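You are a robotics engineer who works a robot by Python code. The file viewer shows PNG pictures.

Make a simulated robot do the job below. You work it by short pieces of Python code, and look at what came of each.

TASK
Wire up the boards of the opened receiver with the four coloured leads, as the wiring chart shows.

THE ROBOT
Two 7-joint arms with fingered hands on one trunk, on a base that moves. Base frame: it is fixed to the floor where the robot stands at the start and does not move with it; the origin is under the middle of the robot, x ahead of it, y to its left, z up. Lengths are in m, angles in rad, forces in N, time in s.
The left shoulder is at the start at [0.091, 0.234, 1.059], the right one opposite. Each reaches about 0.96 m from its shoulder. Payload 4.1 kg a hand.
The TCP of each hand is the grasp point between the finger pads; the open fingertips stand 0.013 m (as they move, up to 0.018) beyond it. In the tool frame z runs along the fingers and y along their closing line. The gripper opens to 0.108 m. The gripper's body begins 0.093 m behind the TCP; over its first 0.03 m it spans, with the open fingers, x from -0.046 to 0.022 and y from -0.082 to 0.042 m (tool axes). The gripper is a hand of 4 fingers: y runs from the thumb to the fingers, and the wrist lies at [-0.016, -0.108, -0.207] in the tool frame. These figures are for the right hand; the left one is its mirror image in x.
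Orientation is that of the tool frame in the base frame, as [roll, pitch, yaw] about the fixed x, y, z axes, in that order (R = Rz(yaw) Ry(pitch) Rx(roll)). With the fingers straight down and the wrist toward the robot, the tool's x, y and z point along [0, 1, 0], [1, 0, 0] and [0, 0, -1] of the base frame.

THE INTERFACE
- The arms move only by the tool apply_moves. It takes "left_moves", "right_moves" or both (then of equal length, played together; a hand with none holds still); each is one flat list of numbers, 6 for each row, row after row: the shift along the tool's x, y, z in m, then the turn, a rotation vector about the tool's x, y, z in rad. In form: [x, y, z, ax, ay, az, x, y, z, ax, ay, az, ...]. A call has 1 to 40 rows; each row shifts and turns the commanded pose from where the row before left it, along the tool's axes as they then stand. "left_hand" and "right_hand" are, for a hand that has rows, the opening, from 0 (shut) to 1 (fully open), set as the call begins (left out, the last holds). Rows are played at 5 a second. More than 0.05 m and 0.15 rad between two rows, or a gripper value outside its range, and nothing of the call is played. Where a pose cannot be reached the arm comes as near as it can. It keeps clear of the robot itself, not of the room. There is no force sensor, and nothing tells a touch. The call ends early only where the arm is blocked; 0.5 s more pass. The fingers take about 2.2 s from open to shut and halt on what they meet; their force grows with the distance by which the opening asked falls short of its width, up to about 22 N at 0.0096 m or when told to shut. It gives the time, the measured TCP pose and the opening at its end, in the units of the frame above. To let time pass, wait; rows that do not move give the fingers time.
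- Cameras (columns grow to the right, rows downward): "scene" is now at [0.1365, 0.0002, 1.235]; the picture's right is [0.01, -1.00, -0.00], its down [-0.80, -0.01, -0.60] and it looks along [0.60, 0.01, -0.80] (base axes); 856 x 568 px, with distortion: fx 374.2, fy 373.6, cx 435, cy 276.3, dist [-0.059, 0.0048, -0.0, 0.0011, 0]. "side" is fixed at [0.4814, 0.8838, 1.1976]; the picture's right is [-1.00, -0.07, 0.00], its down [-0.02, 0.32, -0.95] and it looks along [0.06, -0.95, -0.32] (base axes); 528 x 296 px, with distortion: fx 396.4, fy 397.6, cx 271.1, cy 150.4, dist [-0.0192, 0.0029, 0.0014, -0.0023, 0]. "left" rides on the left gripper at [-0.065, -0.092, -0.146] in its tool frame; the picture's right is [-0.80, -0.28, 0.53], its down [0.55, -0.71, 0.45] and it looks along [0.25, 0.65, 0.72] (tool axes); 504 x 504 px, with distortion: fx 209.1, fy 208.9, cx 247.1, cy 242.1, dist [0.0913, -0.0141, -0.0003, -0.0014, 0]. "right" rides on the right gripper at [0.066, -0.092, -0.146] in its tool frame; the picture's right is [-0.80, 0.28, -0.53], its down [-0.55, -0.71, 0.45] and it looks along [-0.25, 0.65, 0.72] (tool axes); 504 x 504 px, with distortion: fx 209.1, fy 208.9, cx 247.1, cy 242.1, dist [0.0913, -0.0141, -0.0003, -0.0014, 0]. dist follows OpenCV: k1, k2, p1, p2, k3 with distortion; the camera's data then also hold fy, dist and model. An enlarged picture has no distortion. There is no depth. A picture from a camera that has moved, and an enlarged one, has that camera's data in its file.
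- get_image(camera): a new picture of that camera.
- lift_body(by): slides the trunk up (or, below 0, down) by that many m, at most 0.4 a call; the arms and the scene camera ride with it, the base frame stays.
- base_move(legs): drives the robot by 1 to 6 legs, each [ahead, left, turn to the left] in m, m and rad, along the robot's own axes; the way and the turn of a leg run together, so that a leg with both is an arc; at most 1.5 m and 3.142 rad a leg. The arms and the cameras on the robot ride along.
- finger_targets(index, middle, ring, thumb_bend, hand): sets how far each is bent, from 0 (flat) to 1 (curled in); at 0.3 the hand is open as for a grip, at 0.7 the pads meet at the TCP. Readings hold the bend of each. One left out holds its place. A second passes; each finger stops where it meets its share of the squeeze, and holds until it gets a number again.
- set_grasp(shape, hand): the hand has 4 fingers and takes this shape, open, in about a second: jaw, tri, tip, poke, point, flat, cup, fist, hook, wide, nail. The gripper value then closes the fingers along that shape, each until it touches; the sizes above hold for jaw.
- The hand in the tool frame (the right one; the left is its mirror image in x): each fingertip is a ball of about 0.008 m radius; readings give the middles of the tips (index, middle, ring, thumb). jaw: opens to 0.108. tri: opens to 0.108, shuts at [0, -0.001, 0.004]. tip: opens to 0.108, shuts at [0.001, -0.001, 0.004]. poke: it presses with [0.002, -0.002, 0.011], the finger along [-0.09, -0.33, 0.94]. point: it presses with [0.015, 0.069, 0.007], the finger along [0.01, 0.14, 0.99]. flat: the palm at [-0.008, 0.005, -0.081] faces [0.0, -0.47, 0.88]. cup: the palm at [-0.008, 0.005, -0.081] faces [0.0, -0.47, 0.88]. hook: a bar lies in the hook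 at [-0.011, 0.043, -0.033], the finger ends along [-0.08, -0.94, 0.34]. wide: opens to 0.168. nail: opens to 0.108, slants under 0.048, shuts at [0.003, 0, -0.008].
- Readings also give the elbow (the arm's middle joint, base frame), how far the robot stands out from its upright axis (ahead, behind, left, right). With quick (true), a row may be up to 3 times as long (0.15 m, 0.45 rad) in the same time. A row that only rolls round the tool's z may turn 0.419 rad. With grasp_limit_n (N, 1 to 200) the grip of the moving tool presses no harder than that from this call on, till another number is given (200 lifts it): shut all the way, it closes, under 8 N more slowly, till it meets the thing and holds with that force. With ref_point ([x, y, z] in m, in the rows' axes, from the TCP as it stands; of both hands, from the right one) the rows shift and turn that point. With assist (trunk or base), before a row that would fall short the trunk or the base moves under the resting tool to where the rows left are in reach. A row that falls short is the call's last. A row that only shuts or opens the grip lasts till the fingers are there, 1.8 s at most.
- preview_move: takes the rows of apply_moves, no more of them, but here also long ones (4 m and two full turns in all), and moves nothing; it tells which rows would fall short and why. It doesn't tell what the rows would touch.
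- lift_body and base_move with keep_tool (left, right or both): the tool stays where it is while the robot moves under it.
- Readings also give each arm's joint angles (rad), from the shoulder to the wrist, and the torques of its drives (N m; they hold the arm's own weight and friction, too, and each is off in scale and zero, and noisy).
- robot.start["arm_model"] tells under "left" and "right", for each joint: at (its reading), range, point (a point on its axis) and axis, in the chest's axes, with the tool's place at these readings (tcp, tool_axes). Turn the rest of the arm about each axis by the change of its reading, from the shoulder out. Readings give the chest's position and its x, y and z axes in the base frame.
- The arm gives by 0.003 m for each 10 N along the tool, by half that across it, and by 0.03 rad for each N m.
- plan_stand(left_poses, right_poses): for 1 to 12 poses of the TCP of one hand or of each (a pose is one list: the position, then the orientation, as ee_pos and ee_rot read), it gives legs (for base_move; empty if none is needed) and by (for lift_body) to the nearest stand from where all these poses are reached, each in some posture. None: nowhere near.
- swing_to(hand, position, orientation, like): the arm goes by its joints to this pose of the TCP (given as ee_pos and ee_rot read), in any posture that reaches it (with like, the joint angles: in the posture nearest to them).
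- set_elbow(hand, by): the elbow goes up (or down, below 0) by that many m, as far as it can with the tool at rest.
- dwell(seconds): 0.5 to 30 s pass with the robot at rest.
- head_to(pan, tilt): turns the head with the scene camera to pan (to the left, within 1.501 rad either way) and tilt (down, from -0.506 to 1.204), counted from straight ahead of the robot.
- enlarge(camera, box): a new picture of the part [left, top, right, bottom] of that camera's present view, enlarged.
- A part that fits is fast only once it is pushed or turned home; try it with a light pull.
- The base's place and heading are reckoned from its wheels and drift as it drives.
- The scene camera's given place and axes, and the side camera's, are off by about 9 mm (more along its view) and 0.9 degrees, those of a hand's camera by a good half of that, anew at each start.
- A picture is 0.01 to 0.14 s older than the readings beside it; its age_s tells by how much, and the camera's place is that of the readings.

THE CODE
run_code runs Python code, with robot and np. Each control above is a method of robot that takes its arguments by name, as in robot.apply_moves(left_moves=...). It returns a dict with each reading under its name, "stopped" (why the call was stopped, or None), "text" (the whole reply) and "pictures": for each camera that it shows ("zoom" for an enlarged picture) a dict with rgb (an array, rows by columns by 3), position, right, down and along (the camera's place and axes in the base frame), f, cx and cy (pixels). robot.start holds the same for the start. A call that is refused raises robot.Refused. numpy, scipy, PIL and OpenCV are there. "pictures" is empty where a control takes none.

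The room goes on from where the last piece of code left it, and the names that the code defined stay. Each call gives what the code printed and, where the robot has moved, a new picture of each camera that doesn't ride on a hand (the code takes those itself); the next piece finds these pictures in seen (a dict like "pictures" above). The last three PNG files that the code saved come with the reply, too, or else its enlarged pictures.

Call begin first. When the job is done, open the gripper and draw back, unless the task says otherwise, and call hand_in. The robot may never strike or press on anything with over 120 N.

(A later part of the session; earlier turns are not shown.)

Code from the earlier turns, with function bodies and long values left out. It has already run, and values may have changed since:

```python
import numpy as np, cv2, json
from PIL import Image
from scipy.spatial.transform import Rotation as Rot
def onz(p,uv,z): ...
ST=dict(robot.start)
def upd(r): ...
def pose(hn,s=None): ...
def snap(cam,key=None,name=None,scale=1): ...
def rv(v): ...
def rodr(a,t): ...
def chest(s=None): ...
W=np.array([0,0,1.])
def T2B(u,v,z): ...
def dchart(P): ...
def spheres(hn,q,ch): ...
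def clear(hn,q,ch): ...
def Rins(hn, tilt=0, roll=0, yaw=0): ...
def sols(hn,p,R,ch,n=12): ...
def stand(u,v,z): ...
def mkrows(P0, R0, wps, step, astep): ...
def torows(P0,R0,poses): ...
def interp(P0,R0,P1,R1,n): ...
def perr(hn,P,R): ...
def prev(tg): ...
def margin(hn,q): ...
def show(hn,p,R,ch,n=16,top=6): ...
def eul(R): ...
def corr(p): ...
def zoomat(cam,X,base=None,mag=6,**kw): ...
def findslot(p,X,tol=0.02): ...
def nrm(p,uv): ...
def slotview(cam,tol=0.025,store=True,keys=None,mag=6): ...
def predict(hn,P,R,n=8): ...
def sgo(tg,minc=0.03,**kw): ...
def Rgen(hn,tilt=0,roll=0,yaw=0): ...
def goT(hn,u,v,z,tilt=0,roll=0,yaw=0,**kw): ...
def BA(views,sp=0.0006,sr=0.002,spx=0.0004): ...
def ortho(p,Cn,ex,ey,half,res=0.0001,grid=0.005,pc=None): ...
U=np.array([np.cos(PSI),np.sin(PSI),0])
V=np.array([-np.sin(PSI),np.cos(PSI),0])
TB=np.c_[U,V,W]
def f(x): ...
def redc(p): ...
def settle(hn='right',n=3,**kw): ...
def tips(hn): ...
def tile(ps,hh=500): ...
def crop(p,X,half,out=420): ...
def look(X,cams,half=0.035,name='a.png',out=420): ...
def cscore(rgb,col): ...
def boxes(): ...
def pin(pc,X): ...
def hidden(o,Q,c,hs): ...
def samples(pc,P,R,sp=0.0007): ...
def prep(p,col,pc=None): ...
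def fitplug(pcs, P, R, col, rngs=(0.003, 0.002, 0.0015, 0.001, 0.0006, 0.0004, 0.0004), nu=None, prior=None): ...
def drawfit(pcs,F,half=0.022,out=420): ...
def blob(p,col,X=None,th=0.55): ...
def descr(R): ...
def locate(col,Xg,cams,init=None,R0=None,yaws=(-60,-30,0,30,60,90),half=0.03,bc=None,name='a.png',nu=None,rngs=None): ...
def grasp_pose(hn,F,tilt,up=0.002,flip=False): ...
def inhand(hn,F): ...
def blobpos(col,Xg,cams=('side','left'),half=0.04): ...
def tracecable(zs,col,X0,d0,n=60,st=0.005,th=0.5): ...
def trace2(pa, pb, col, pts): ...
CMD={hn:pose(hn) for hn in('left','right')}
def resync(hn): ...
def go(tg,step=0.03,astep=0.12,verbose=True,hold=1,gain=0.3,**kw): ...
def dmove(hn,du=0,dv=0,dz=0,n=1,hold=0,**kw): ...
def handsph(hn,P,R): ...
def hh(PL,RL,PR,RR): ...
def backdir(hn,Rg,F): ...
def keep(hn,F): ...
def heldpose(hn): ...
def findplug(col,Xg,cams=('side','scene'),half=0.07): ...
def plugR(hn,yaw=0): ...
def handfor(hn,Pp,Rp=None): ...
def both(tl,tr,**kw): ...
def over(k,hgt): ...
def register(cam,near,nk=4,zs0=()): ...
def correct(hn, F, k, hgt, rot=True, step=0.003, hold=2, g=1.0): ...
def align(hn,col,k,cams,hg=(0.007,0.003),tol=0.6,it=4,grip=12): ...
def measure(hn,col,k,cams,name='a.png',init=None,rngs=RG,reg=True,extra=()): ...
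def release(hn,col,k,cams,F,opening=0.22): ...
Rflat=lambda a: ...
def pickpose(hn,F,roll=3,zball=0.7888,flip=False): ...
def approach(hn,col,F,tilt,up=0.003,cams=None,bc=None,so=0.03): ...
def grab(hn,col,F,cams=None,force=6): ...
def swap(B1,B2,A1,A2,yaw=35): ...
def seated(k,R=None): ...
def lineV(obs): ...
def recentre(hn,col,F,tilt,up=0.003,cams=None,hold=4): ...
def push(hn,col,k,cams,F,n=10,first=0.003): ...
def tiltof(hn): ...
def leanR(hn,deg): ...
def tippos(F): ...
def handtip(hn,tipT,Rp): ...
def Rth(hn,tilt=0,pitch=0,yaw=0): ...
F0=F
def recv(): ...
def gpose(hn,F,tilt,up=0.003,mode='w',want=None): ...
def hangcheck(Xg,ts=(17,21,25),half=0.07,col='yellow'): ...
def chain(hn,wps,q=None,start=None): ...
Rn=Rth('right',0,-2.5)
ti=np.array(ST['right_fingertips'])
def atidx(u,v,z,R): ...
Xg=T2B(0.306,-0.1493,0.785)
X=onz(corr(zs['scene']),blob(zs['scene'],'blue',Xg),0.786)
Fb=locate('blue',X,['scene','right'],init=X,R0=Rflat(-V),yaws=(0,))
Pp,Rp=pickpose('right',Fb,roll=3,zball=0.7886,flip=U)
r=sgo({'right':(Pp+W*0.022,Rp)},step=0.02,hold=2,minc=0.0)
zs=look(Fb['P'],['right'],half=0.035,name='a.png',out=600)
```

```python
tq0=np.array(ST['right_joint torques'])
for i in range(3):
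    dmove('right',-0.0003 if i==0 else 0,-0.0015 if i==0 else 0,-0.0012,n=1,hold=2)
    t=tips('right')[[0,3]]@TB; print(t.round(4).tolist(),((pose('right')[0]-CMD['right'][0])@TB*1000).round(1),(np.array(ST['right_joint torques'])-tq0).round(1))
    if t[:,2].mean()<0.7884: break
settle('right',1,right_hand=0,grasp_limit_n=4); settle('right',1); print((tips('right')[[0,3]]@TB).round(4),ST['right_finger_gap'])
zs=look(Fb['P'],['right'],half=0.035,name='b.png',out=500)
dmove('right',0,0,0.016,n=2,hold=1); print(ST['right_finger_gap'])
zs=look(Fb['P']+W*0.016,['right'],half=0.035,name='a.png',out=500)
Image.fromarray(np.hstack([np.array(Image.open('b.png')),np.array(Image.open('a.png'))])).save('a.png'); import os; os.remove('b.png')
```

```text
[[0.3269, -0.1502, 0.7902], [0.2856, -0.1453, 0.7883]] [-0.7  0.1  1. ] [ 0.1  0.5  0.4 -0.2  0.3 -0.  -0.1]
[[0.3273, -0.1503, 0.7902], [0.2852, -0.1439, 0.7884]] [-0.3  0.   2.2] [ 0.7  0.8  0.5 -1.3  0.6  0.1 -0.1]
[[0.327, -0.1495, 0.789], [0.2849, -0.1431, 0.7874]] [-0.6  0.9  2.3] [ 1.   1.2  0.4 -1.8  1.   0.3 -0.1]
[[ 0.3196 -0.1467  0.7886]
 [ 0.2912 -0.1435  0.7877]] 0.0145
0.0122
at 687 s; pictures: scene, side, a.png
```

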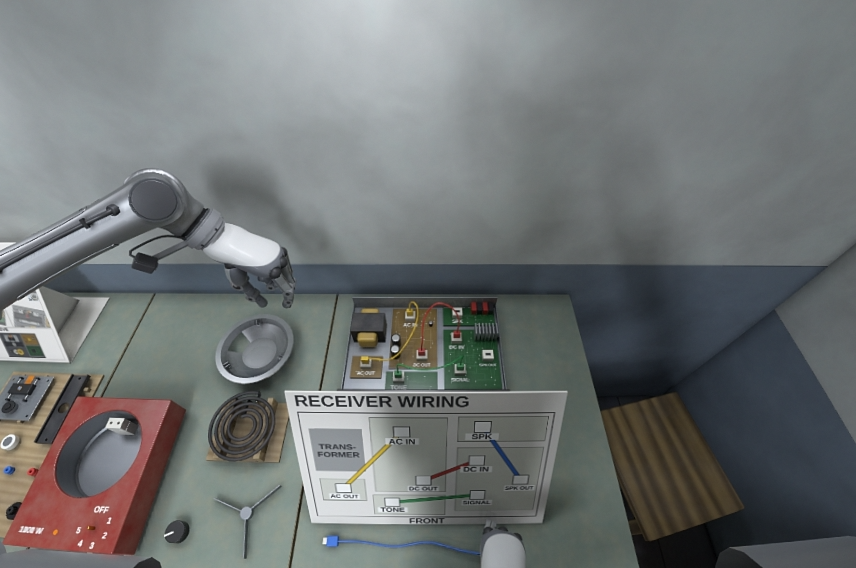

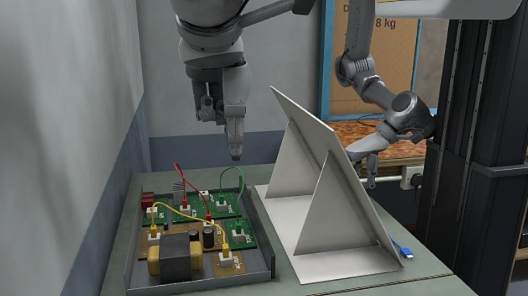

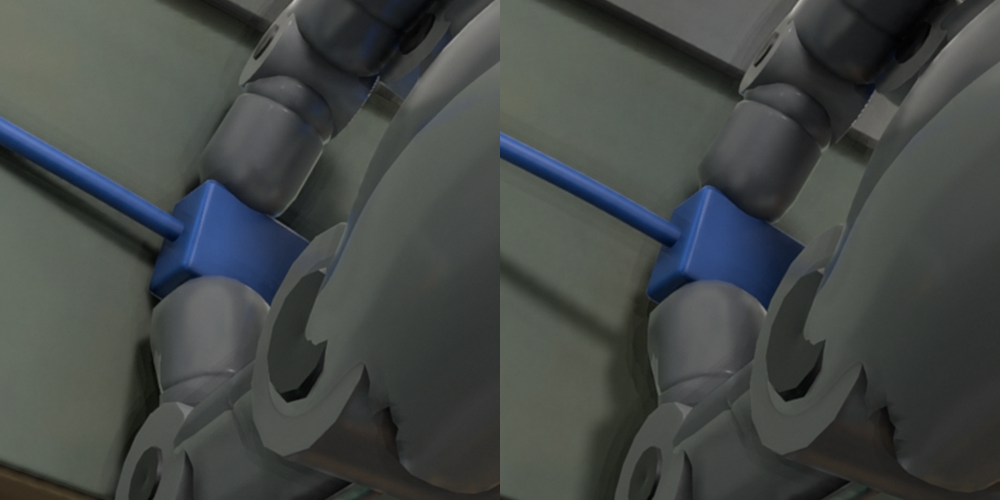

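```python
def Ry(yaw,tilt=0): return Rgen('right',tilt,0,yaw)
wpA=[(T2B(0.305,-0.21,0.85),Ry(-95)),(T2B(0.30,-0.37,0.90),Ry(-90)),(T2B(0.32,-0.47,0.95),Ry(-85))]
wpB=[(T2B(0.45,-0.47,0.93),Ry(-55)),(T2B(0.60,-0.39,0.87),Ry(-22)),(T2B(0.76,-0.345,0.85),Ry(-5,-5))]
wpC=[(T2B(0.72,-0.335,0.97),Ry(-3,-15)),(T2B(0.68,-0.33,1.10),Ry(0,-15)),(T2B(0.70,-0.25,1.20),Ry(5,-15)),(T2B(0.705,-0.14,1.245),Ry(10,-15))]
q=chain('right',wpA+wpB+wpC)
print(robot.preview_move(right_moves=torows(*pose('right'),wpA+wpB+wpC))['text'])
print(predict('left',T2B(0.69,0.03,1.04),Rgen('left',16)))
```

```text
[ 0.305 -0.21   0.85 ] True [0.034 0.511 0.05 ] m 0.34 [-0.09  0.79 -1.74  2.17 -0.84 -1.57  1.86] elb [ 0.2  -0.55  1.11] wr [ 0.2  -0.22  1.06]
[ 0.3  -0.37  0.9 ] True [0.056 0.512 0.107] m 0.22 [-0.06  1.37 -1.79  2.29 -1.   -1.22  2.13] elb [ 0.22 -0.66  1.29] wr [ 0.19 -0.39  1.11]
[ 0.32 -0.47  0.95] True [0.145 0.494 0.157] m 0.22 [ 0.02  1.75 -1.76  2.25 -1.21 -0.88  2.46] elb [ 0.23 -0.68  1.43] wr [ 0.21 -0.5   1.16]
[ 0.45 -0.47  0.93] True [0.174 0.361 0.18 ] m 0.17 [ 0.36  1.72 -1.53  2.   -1.7  -0.2   2.83] elb [ 0.28 -0.68  1.43] wr [ 0.37 -0.55  1.14]
[ 0.6  -0.39  0.87] False [0.137 0.233 0.119] m 0.03 [ 1.35  1.06 -2.54  1.68 -1.77 -0.39  2.97] elb [ 0.53 -0.55  1.4 ] wr [ 0.54 -0.47  1.08]
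[ 0.76  -0.345  0.85 ] False [0.134 0.12  0.099] m 0.03 [ 1.4   0.78 -2.54  1.38 -1.82 -0.42  2.97] elb [ 0.59 -0.46  1.38] wr [ 0.65 -0.42  1.06]
[ 0.72  -0.335  0.97 ] False [0.138 0.122 0.112] m 0.03 [ 1.63  0.98 -2.54  1.68 -1.95 -0.35  2.97] elb [ 0.57 -0.5   1.48] wr [ 0.64 -0.42  1.16]
[ 0.68 -0.33  1.1 ] False [0.135 0.146 0.225] m 0.03 [ 1.91  1.21 -2.54  2.03 -2.   -0.13  2.97] elb [ 0.5  -0.54  1.57] wr [ 0.59 -0.4   1.28]
[ 0.7  -0.25  1.2 ] False [0.143 0.179 0.338] m 0.03 [ 2.17  1.1  -2.54  2.12 -1.8  -0.07  2.97] elb [ 0.5  -0.49  1.64] wr [ 0.59 -0.32  1.37]
[ 0.705 -0.14   1.245] False [0.198 0.18  0.422] m 0.03 [ 2.32  0.85 -2.54  2.09 -1.59 -0.19  2.97] elb [ 0.51 -0.4   1.69] wr [ 0.6  -0.24  1.41]
right hand would fall short: row 5, 6, 7, 8, 9, 10 (row 5: joint 3, 7 at its end (1 is at the shoulder); short by 0.079 m and 0.244 rad; another posture of the arm reaches the last pose; with assist the robot looks for a place from which the rows are in reach)
right fingertips at the last pose, as now bent (base frame): [[0.708, 0.083, 1.25], [0.713, 0.068, 1.304], [0.728, 0.072, 1.316], [0.722, 0.058, 1.252]]
(array([0.1522, 0.0624, 0.284 ]), True, array([ 0.8496,  0.7382, -0.8838,  1.8084,  1.6703, -1.2743, -0.4745]))
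at 687 s; pictures: scene, side
```

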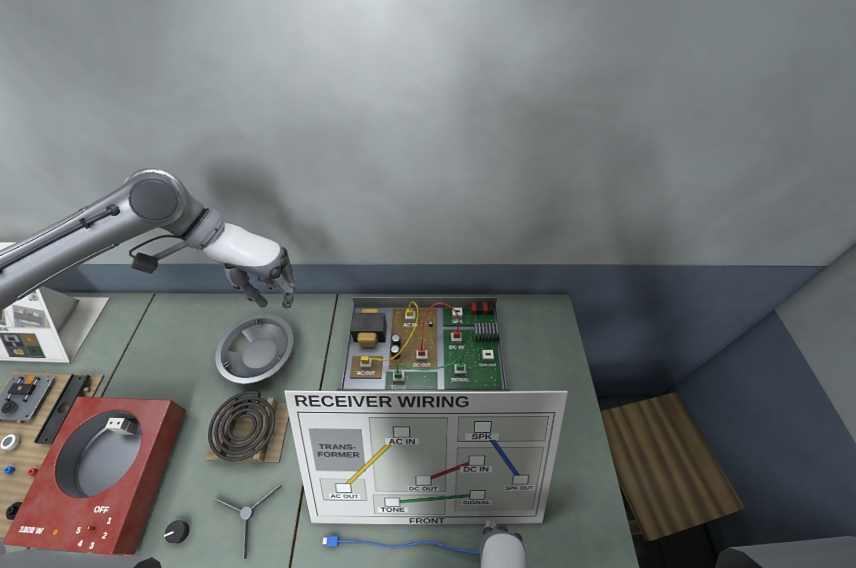

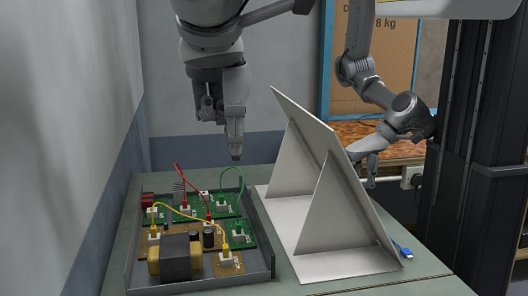

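```python
wpB=[(T2B(0.45,-0.47,0.93),Rgen('right',0,0,-85)),(T2B(0.60,-0.39,0.88),Rgen('right',0,-5,-72)),(T2B(0.75,-0.345,0.86),Rgen('right',0,-8,-45))]
wpC=[(T2B(0.73,-0.335,0.97),Rgen('right',-5,-10,-15)),(T2B(0.69,-0.33,1.10),Rgen('right',-10,-8,0)),(T2B(0.70,-0.25,1.20),Rgen('right',-15,-4,5)),(T2B(0.705,-0.14,1.245),Ry(10,-15))]
q=chain('right',wpA+wpB+wpC)
print(robot.preview_move(right_moves=torows(*pose('right'),wpA+wpB+wpC))['text'])
```

```text
[ 0.305 -0.21   0.85 ] True [0.034 0.511 0.05 ] m 0.34 [-0.09  0.79 -1.74  2.17 -0.84 -1.57  1.86] elb [ 0.2  -0.55  1.11] wr [ 0.2  -0.22  1.06]
[ 0.3  -0.37  0.9 ] True [0.056 0.512 0.107] m 0.22 [-0.06  1.37 -1.79  2.29 -1.   -1.22  2.13] elb [ 0.22 -0.66  1.29] wr [ 0.19 -0.39  1.11]
[ 0.32 -0.47  0.95] True [0.145 0.494 0.157] m 0.22 [ 0.02  1.75 -1.76  2.25 -1.21 -0.88  2.46] elb [ 0.23 -0.68  1.43] wr [ 0.21 -0.5   1.16]
[ 0.45 -0.47  0.93] True [0.179 0.364 0.18 ] m 0.27 [ 0.25  1.67 -1.65  2.19 -0.82 -0.68  2.26] elb [ 0.27 -0.68  1.41] wr [ 0.34 -0.5   1.14]
[ 0.6  -0.39  0.88] True [0.066 0.206 0.128] m 0.33 [ 0.69  1.33 -1.77  2.01 -0.19 -0.57  1.71] elb [ 0.39 -0.64  1.33] wr [ 0.52 -0.43  1.1 ]
[ 0.75  -0.345  0.86 ] True [0.069 0.055 0.107] m 0.45 [ 1.14  1.   -2.12  1.52  0.18 -0.05  1.34] elb [ 0.53 -0.55  1.34] wr [ 0.71 -0.41  1.08]
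[ 0.73  -0.335  0.97 ] True [0.146 0.059 0.121] m 0.15 [ 1.53  1.07 -2.42  1.71 -0.01  0.17  1.18] elb [ 0.55 -0.54  1.46] wr [ 0.71 -0.4   1.19]
[ 0.69 -0.33  1.1 ] True [0.168 0.097 0.233] m 0.03 [ 1.86  1.28 -2.54  1.93 -0.31  0.33  1.23] elb [ 0.48 -0.56  1.55] wr [ 0.67 -0.41  1.32]
[ 0.7  -0.25  1.2 ] True [0.19  0.143 0.361] m 0.03 [ 2.07  1.25 -2.49  2.02 -0.3   0.37  1.31] elb [ 0.48 -0.54  1.6 ] wr [ 0.67 -0.35  1.41]
[ 0.705 -0.14   1.245] True [0.251 0.135 0.456] m 0.09 [ 2.08  1.08 -2.33  1.99 -0.18  0.38  1.38] elb [ 0.51 -0.49  1.62] wr [ 0.69 -0.25  1.45]
every row is in reach
right fingertips at the last pose, as now bent (base frame): [[0.708, 0.083, 1.25], [0.713, 0.068, 1.304], [0.728, 0.072, 1.316], [0.722, 0.058, 1.252]]
at 687 s; pictures: scene, side
```

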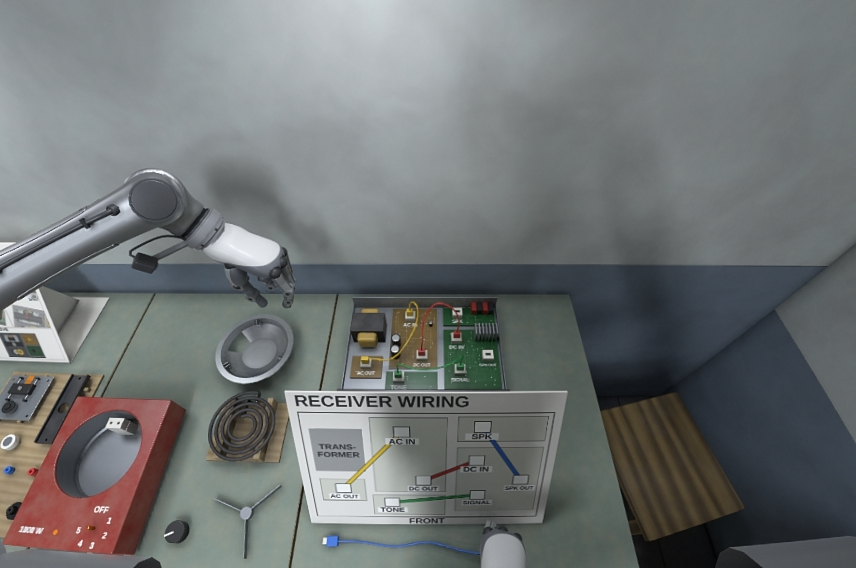

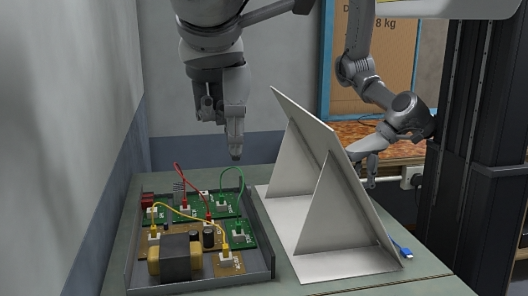

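```python
def gopath(hn,wps,step=0.025,astep=0.1,hold=1,**kw):
    p,r=CMD[hn]; seq=[]
    for P,R in wps:
        n=max(1,int(np.ceil(max(np.linalg.norm(P-p)/step,Rot.from_matrix(r.T@R).magnitude()/astep)))); seq+=list(interp(p,r,P,R,n)); p,r=P,R
    rows=torows(*CMD[hn],seq)+[0]*(6*hold)
    for i in range(0,len(rows),240):
        res=upd(robot.apply_moves(**{hn+'_moves':rows[i:i+240]},**kw))
        if res['stopped']: break
    if res['stopped']: resync(hn)
    else: CMD[hn]=(p,r)
    print(hn,(pose(hn)[0]@TB).round(3),'q',np.round(ST[hn+'_joint angles'],2),'clr',np.round(clear(hn,ST[hn+'_joint angles'],chest()),3),'gap',ST[hn+'_finger_gap'],'t',ST['t'])
    return res
resync('right')
r=gopath('right',wpA+wpB[:1],step=0.025)
snap('right',name='a.png',scale=2)
```

```text
right [ 0.451 -0.472  0.927] q [ 0.24  1.67 -1.64  2.19 -0.83 -0.68  2.26] clr [0.179 0.364 0.179] gap 0.0122 t 692.6
at 693 s; pictures: scene, side, a.png
```

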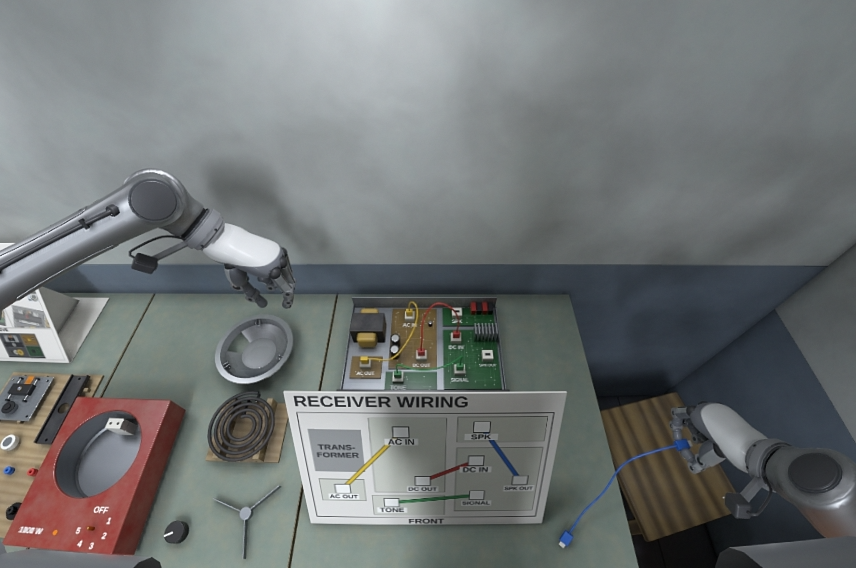

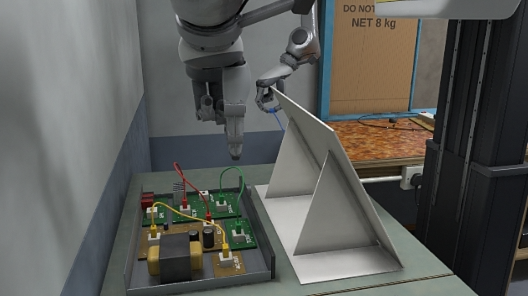

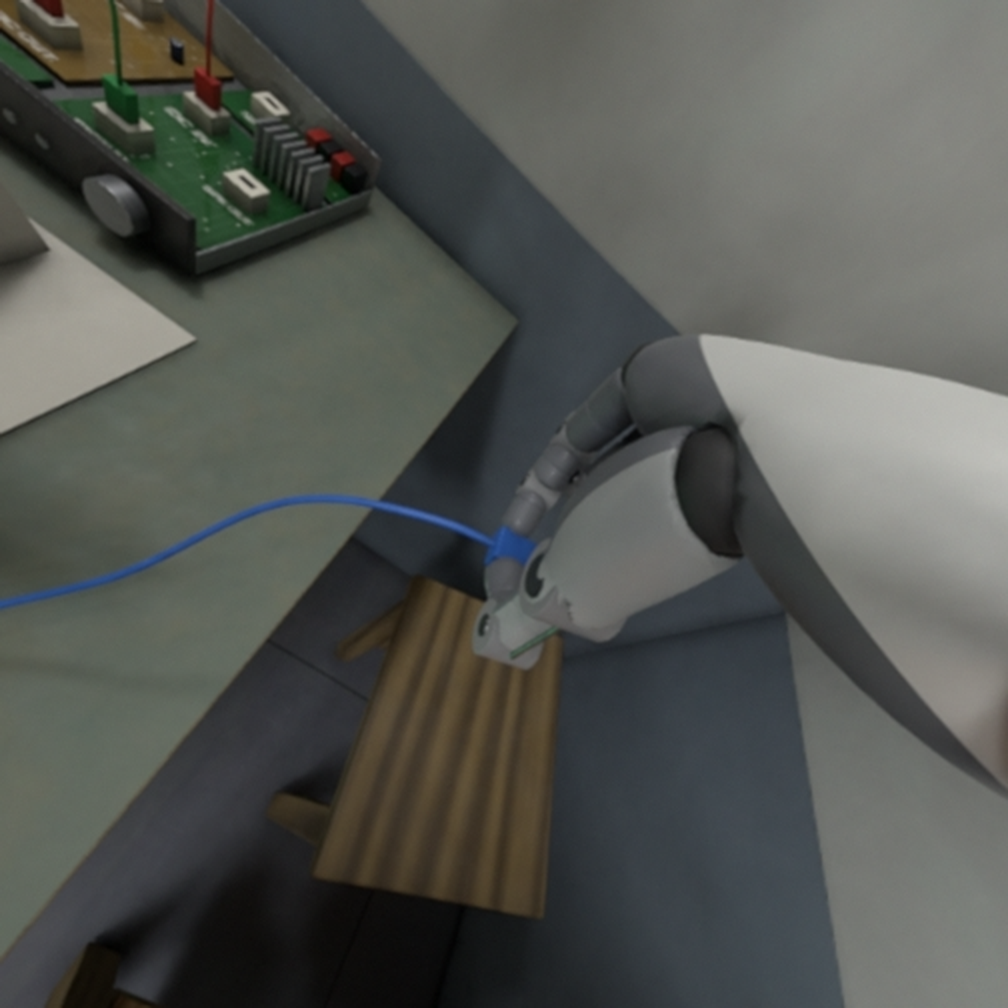

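```python
r=gopath('right',[(T2B(0.62,-0.385,0.89),Rgen('right',0,0,-75))],hold=0)
upd(robot.set_elbow(hand='right',by=-0.09)); print(np.round(ST['right_joint angles'],2),np.array(ST['right_elbow'])@TB,clear('right',ST['right_joint angles'],chest()),ST['t'])
wpB2=[(T2B(0.74,-0.345,0.87),Rgen('right',0,0,-50))]
wpC=[(T2B(0.73,-0.33,0.97),Rgen('right',0,-6,-22)),(T2B(0.70,-0.31,1.10),Rgen('right',-5,-6,-5)),(T2B(0.705,-0.24,1.20),Rgen('right',-10,-4,5)),(T2B(0.705,-0.14,1.245),Ry(10,-15))]
resync('right'); q=chain('right',wpB2+wpC)
r=gopath('right',wpB2)
zs=look(pose('right')[0],['right'],half=0.035,name='a.png',out=500)
```

```text
right [ 0.623 -0.386  0.889] q [ 0.65  1.33 -1.71  2.01 -0.29 -0.61  1.82] clr [0.062 0.192 0.139] gap 0.0128 t 694.9
[ 0.1   1.17 -0.97  2.06  0.09 -0.7   1.12] [ 0.2851 -0.6377  1.2269] (np.float64(0.06139422617522711), np.float64(0.1925782545936058), np.float64(0.1403738154109262)) 696.7
[ 0.74  -0.345  0.87 ] True [0.067 0.071 0.12 ] m 0.50 [ 0.66  1.09 -1.4   1.72  0.61 -0.35  0.59] elb [ 0.43 -0.6   1.26] wr [ 0.67 -0.43  1.08]
[ 0.73 -0.33  0.97] True [0.133 0.072 0.133] m 0.47 [ 1.44  1.13 -2.1   1.9   1.66 -0.21 -0.33] elb [ 0.53 -0.56  1.44] wr [ 0.71 -0.42  1.19]
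[ 0.7  -0.31  1.1 ] True [0.169 0.088 0.234] m 0.37 [ 1.63  1.33 -1.96  2.14  1.86 -0.49 -0.67] elb [ 0.48 -0.59  1.51] wr [ 0.69 -0.4   1.32]
[ 0.705 -0.24   1.2  ] True [0.203 0.127 0.361] m 0.32 [ 1.77  1.32 -1.81  2.2   2.   -0.61 -0.75] elb [ 0.48 -0.57  1.55] wr [ 0.69 -0.33  1.41]
[ 0.705 -0.14   1.245] True [0.258 0.13  0.456] m 0.29 [ 1.85  1.18 -1.76  2.23  1.93 -0.51 -0.6 ] elb [ 0.52 -0.53  1.57] wr [ 0.69 -0.25  1.45]
right [ 0.739 -0.346  0.868] q [ 0.64  1.09 -1.37  1.74  0.6  -0.38  0.59] clr [0.13  0.074 0.122] gap 0.0126 t 698.6
at 699 s; pictures: scene, side, a.png
```

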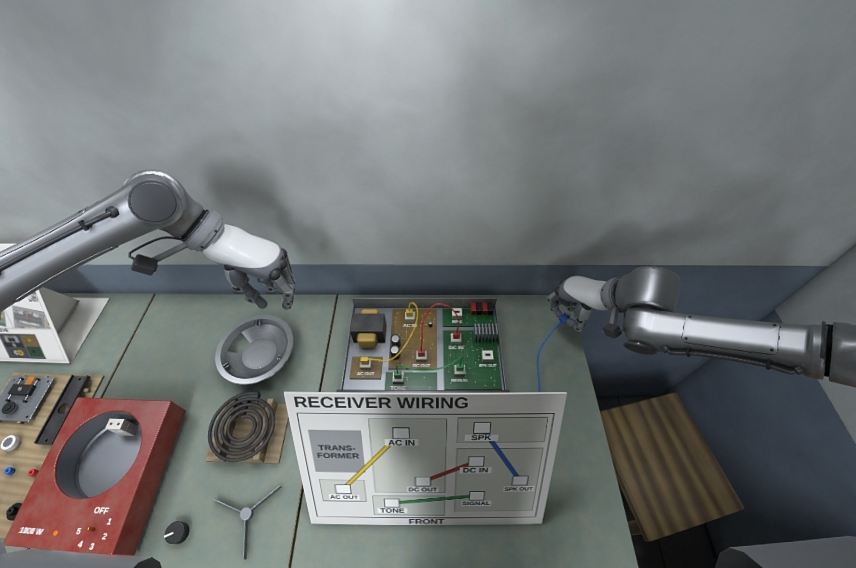

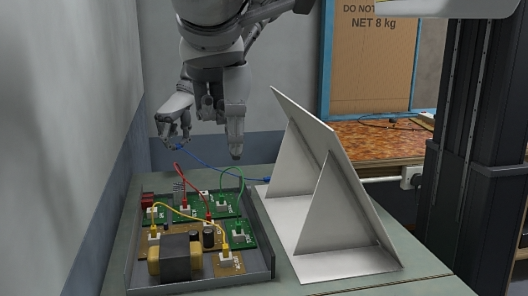

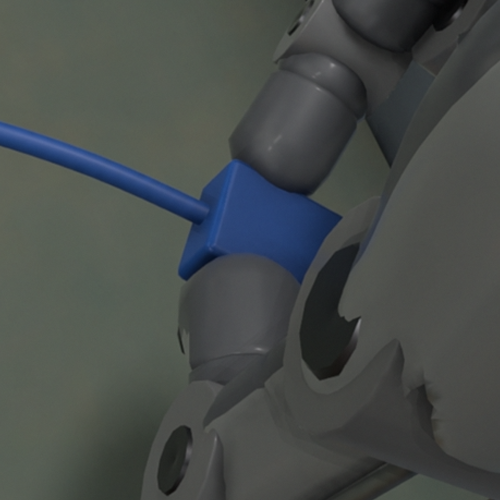

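```python
r=gopath('right',wpC[:3],step=0.025,hold=0)
r=both((T2B(0.69,0.05,1.04),Rgen('left',16)),wpC[3],step=0.02,hold=5)
X=findplug('blue',T2B(0.64,-0.155,1.0),('side','scene','left'),half=0.07)
F=locate('blue',X,['side','scene','left'],init=X,yaws=(-60,-30,0,30,60,90))
PR,RR=pose('right')
for t in (17,21):
    Pg,Rg=gpose('left',F,t); print(t,hh(Pg,Rg,PR,RR),hh(Pg+backdir('left',Rg,F)*0.03,Rg,PR,RR),predict('left',Pg,Rg))
zs=look(pose('right')[0],['right'],half=0.035,name='b.png',out=500)
```

```text
right [ 0.704 -0.239  1.198] q [ 1.74  1.33 -1.77  2.22  1.95 -0.62 -0.69] clr [0.251 0.135 0.45 ] gap 0.0125 t 702.5
hand gap 0.169
left err [-0.4 -0.7  0.7] [ 0.2 -0.2 -0.5] clr [0.176 0.067 0.288] q [ 0.83  0.78 -0.86  1.85  1.68 -1.29 -0.49] gap 0.0242 t 706.5
right err [-0.8 -0.3 -1.3] [ 0.1 -0.1 -0.1] clr [0.283 0.141 0.495] q [ 1.84  1.19 -1.73  2.25  1.89 -0.52 -0.56] gap 0.0126 t 706.5
found [ 0.6371 -0.158   0.9966] [0.0002, 0.0001, 0.0003]
blue [ 0.6368 -0.1575  0.9966] axis [-0.009 -0.032 -0.999] width [ 0.327  0.944 -0.033] yaw -19.1 ['side', 'scene', 'left'] [(81, 100), (65, 97), (75, 99)] sh [[0.1, -0.0, -0.2], [-0.1, -0.1, 0.1], [0.1, 0.2, 0.1]]
17 (np.float64(0.023), np.int64(20), np.int64(0)) (np.float64(0.037), np.int64(20), np.int64(0)) (array([0.0992, 0.0642, 0.2478]), True, array([ 0.9696,  0.3075, -1.0457,  1.5778,  1.6135, -1.3098, -0.5805]))
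21 (np.float64(0.032), np.int64(20), np.int64(0)) (np.float64(0.049), np.int64(20), np.int64(0)) (array([0.1003, 0.0624, 0.2452]), True, array([ 0.986 ,  0.282 , -1.0375,  1.5043,  1.6728, -1.3519, -0.5936]))
at 707 s; pictures: scene, side, a.png, b.png
```

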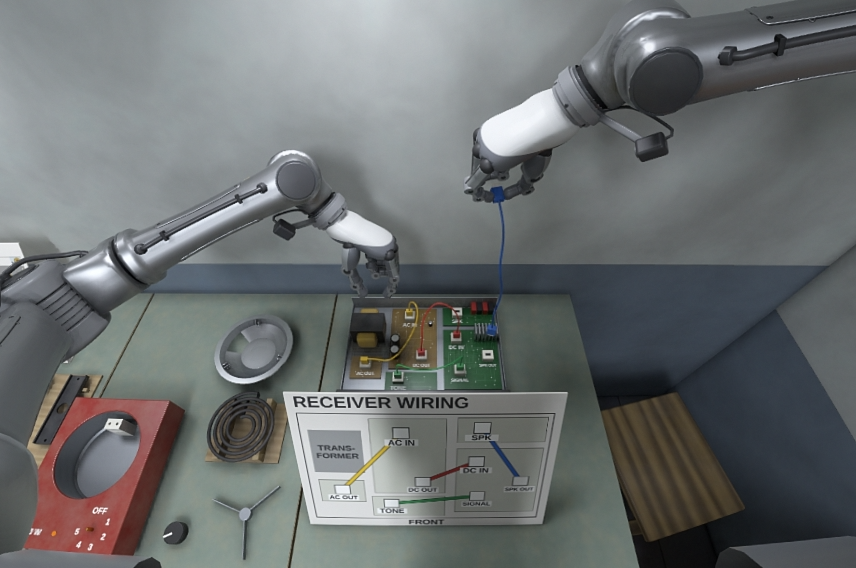

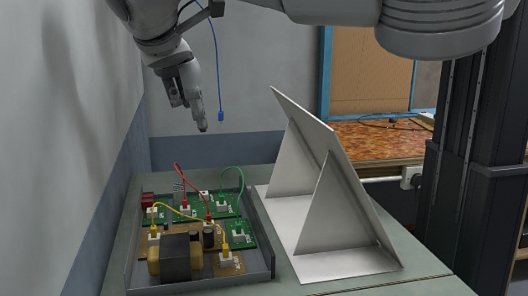

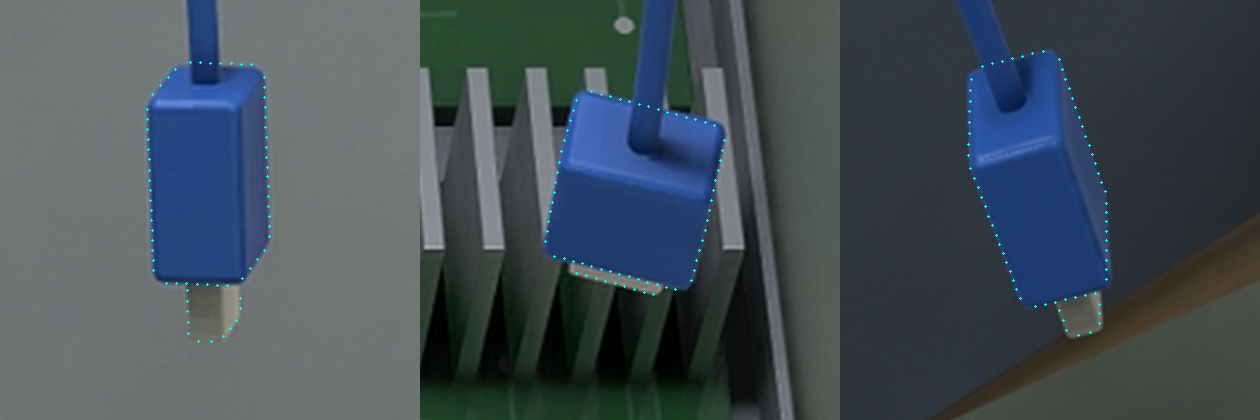

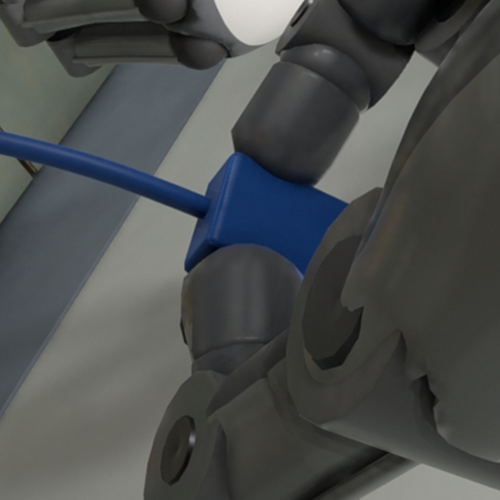

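```python
F=approach('left','blue',F,17.5,up=0.002,bc=('side','scene','left'))
```

```text
hand gaps (np.float64(0.024), np.int64(20), np.int64(0)) (np.float64(0.039), np.int64(20), np.int64(0)) (np.float64(0.097), np.int64(19), np.int64(0))
left hand would fall short: row 1 (row 1: the arm would meet the other arm; short by 0.005 m and 0.0 rad; another posture of the arm reaches the last pose; with assist the robot looks for a place from which the rows are in reach)
left fingertips at the last pose, as now bent (base frame): [[0.685, 0.012, 0.998], [0.711, 0.043, 1.048], [0.731, 0.046, 1.051], [0.689, 0.064, 0.998]]
at 709 s; pictures: scene, side
```

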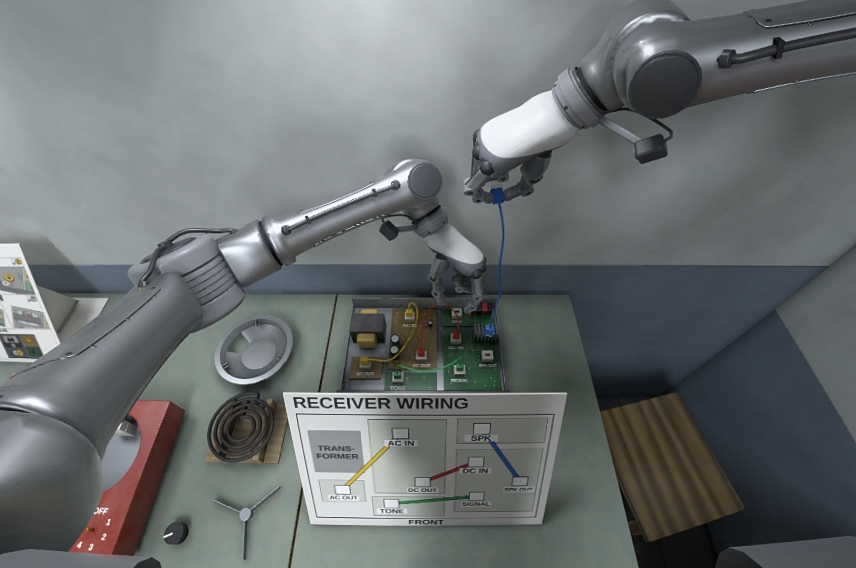

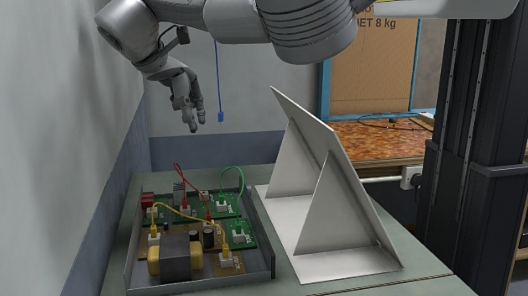

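```python
r=sgo({'right':(T2B(0.705,-0.18,1.25),Ry(-25,-15))},step=0.008,astep=0.09,hold=4)
X=findplug('blue',F0['P'] if False else T2B(0.637,-0.155,1.0),('side','scene','left'),half=0.05)
F=locate('blue',X,['side','scene','left'],init=X,yaws=(-30,0,30))
F=approach('left','blue',F,17.5,up=0.002,bc=('side','scene','left'))
```

```text
right err [-0.1  0.3  0.4] [-0.1  0.2 -0. ] clr [0.275 0.132 0.5  ] q [ 1.8   1.29 -1.82  2.43  1.01 -0.66  0.62] gap 0.0126 t 712.7
found [ 0.6423 -0.1552  1.0005] [0.0002, 0.0003, 0.0002]
blue [ 0.6422 -0.1547  1.0006] axis [-0.018 -0.013 -1.   ] width [ 0.314  0.949 -0.018] yaw -18.3 ['side', 'scene', 'left'] [(84, 100), (71, 98), (57, 91)] sh [[0.1, 0.1, -0.2], [-0.2, -0.5, 0.4], [0.1, 0.4, -0.2]]
hand gaps (np.float64(0.052), np.int64(20), np.int64(1)) (np.float64(0.06), np.int64(20), np.int64(0)) (np.float64(0.124), np.int64(19), np.int64(1))
UNSAFE left [0.1234 0.0165 0.246 ] True [ 1.    0.39 -0.99  1.43  1.72 -1.41 -0.75]
at 713 s; pictures: scene, side, a.png
```

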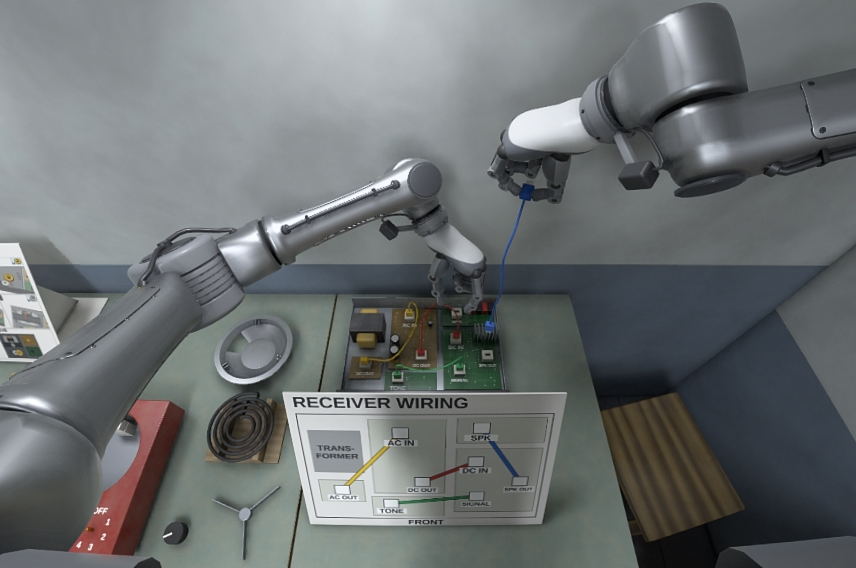

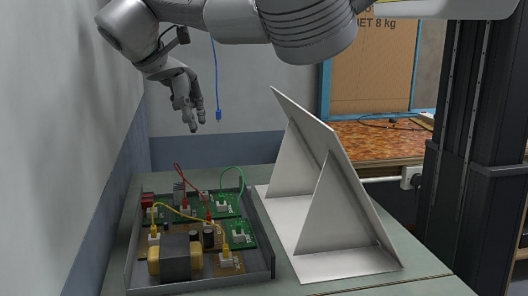

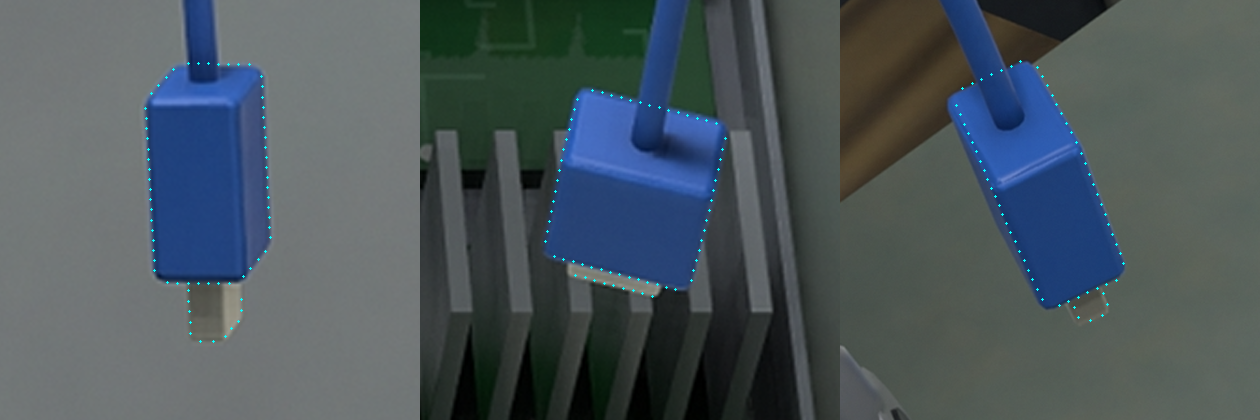

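```python
def approach2(hn,col,F,tilt,up=0.002,so=0.028,cams=None):
    cams=cams or ['side','scene',hn]
    Pg,Rg=grasp_pose(hn,F,tilt,up); back=backdir(hn,Rg,F)
    if not sgo({hn:(Pg+back*so,Rg)},step=0.02,minc=0.012,hold=2,**{hn+'_hand':0.3}): return F
    F=locate(col,F['P'],cams,init=F['P'],R0=F['R'],yaws=(0,),name=None)
    Pg,Rg=grasp_pose(hn,F,tilt,up)
    if not sgo({hn:(Pg,Rg)},step=0.008,hold=2,minc=0.012): return F
    F=locate(col,F['P'],cams,init=F['P'],R0=F['R'],yaws=(0,)); inhand(hn,F); return F
F=locate('blue',X,['side','scene','left'],init=X,yaws=(-30,0),name=None)
F=approach2('left','blue',F,17.5)
```

```text
blue [ 0.6422 -0.1549  1.0005] axis [-0.017  0.004 -1.   ] width [ 0.307  0.952 -0.002] yaw -17.9 ['side', 'scene', 'left'] [(86, 100), (65, 98), (62, 93)] sh [[0.1, 0.1, -0.1], [-0.1, -0.3, 0.4], [0.0, 0.3, -0.3]]
left err [-0.9  2.6  1.8] [-0.   0.1 -0.2] clr [0.112 0.048 0.253] q [ 1.02  0.27 -1.03  1.45  1.64 -1.35 -0.61] gap 0.0299 t 715.1
blue [ 0.6426 -0.1548  1.    ] axis [-0.008  0.005 -1.   ] width [0.314 0.949 0.003] yaw -18.3 ['side', 'scene', 'left'] [(85, 100), (62, 97), (45, 80)] sh [[-0.2, 0.1, -0.0], [-0.1, 0.3, 0.2], [0.3, -0.3, -0.2]]
left err [0.7 0.1 0.5] [-0.1  0.2 -0.2] clr [0.109 0.073 0.251] q [ 0.99  0.31 -1.06  1.57  1.62 -1.32 -0.55] gap 0.0299 t 716.9
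blue [ 0.6434 -0.155   0.9995] axis [ 0.002 -0.006 -1.   ] width [ 0.279  0.96  -0.005] yaw -16.2 ['side', 'scene', 'left'] [(52, 99), (83, 97), (57, 79)] sh [[-0.9, 0.0, 0.0], [-0.5, 0.4, 0.0], [1.4, -0.4, -0.0]]
left plug in tool mm [ 0.6 -0.8  7.2] axis [0.317 0.006 0.949] width [-0.036 -0.999  0.018] | tips in plug frame [[-1.8, -24.9, -0.5], [-4.2, 23.3, 3.4]] gap 0.0299
at 717 s; pictures: scene, side, a.png
```

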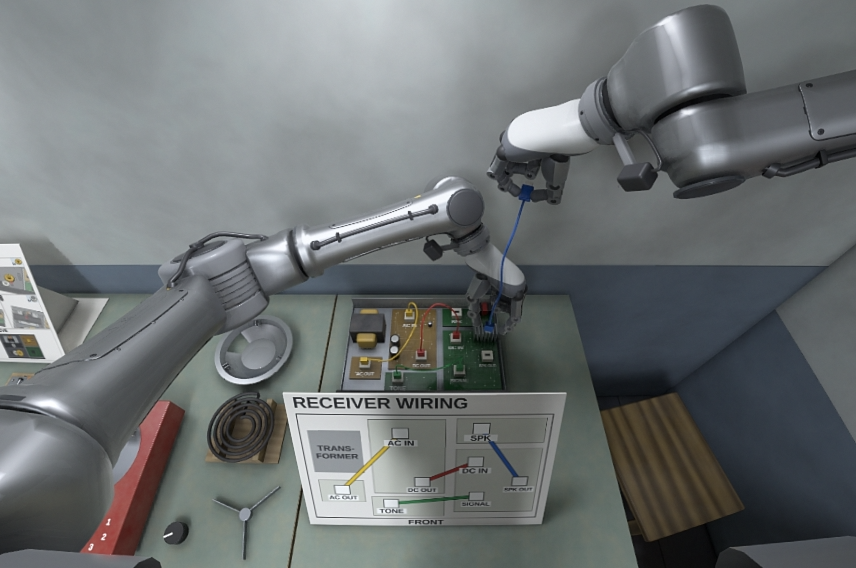

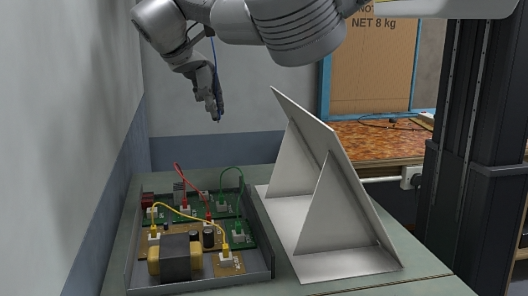

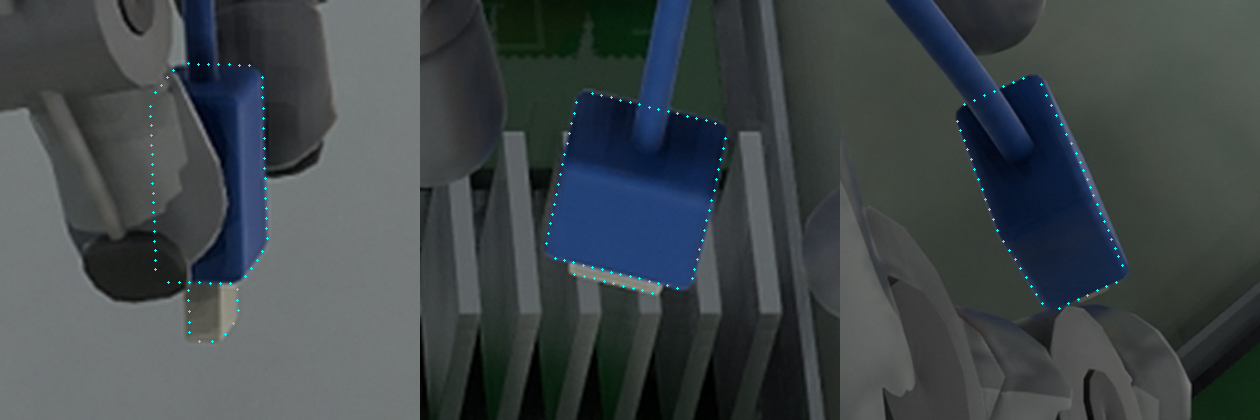

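```python
def centre(hn,F,bias=0.0,yaw=True,ax=None,hold=3):
    tw=(tips(hn)[[0,3]]-F['P'])@F['R']; d=-F['R'][:,2]*(tw[:,2].mean()-bias)-F['R'][:,1]*tw[:,1].mean()*0.7
    if ax is not None: d=d-F['R'][:,0]*(tw[:,0].mean()-ax)
    P,R=CMD[hn]; dR=np.eye(3)
    if yaw:
        e=tw[0]-tw[1]; a=-np.arctan(e[2]/e[1]); dR=rv(F['R'][:,0]*a*0.7)
    c=tips(hn)[[0,3]].mean(0)
    go({hn:(c+d+dR@(P-c),dR@R)},step=0.004,astep=0.04,hold=hold,gain=0,verbose=False); inhand(hn,F)
settle('left',1,left_hand=0.22)
centre('left',F,bias=0.0003,ax=-0.002)
F=grab('left','blue',F)
```

```text
left plug in tool mm [ 2.2 -1.8  5.2] axis [0.318 0.008 0.948] width [ 0.019 -1.     0.002] | tips in plug frame [[-1.1, -20.6, -1.6], [-1.8, 17.9, -0.7]] gap 0.0218
blue [ 0.6433 -0.1551  1.    ] axis [ 0.     0.012 -1.   ] width [0.293 0.956 0.011] yaw -17.1 ['side', 'scene', 'left'] [(22, 99), (80, 97), (30, 81)] sh [[-0.5, 0.1, -0.2], [-0.3, 0.0, -0.1], [0.9, -0.1, 0.3]]
left plug in tool mm [ 1.9 -1.7  4.8] axis [ 0.312 -0.009  0.95 ] width [ 0.028 -0.999 -0.019] | tips in plug frame [[-1.5, -15.3, -2.2], [-2.1, 13.6, -1.9]] gap 0.0111
at 721 s; pictures: scene, side, a.png
```

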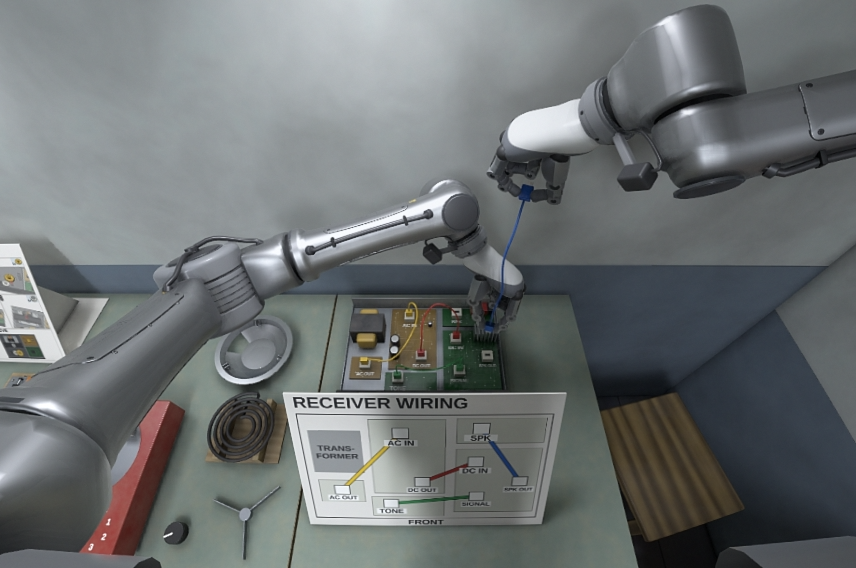

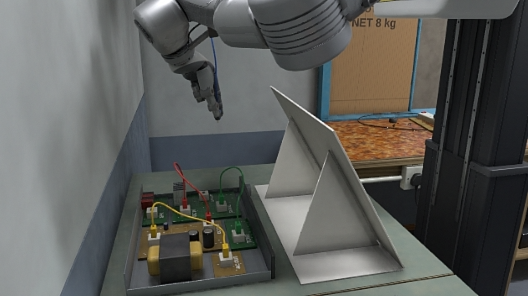

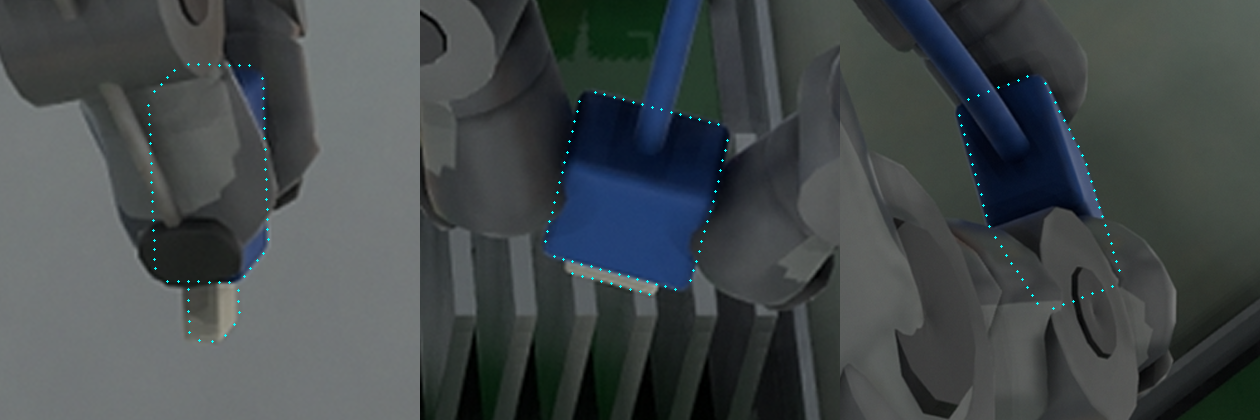

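```python
settle('left',1,left_hand=0.2,grasp_limit_n=200)
p0=pose('left')[0]; d=F['R'][:,2]*0.0016
dmove('left',*(d@TB),n=1,hold=2); print((pose('left')[0]-p0)@TB*1000, d@TB*1000); inhand('left',F)
tw=(tips('left')[[0,3]]-F['P'])@F['R']
if abs(tw[:,2].mean()+0.0004)>0.0007:
    d=-F['R'][:,2]*(tw[:,2].mean()+0.0004); dmove('left',*(d@TB),n=1,hold=2); inhand('left',F)
F=grab('left','blue',F); print(ST['right_finger_gap'])
```

```text
[ 1.5125  1.8336 -0.4   ] [ 1.5296 -0.4693 -0.0047]
left plug in tool mm [0.9 0.5 4.7] axis [ 0.312 -0.009  0.95 ] width [ 0.028 -0.999 -0.019] | tips in plug frame [[-0.9, -17.3, 0.3], [-1.3, 20.3, -0.0]] gap 0.0207
blue [ 0.6433 -0.1511  1.0001] axis [ 0.039  0.152 -0.988] width [0.297 0.942 0.157] yaw -17.5 ['side', 'scene', 'left'] [(35, 101), (20, 98), (13, 87)] sh [[-0.1, 0.0, -0.1], [0.4, -0.3, 0.3], [-0.3, 0.3, -0.2]]
left plug in tool mm [-0.1 -3.2  4.9] axis [ 0.309 -0.155  0.938] width [-0.011 -0.987 -0.159] | tips in plug frame [[-2.6, -13.4, -1.4], [-1.0, 7.7, -1.3]] gap 0.0044
0.0123
at 727 s; pictures: scene, side, a.png
```

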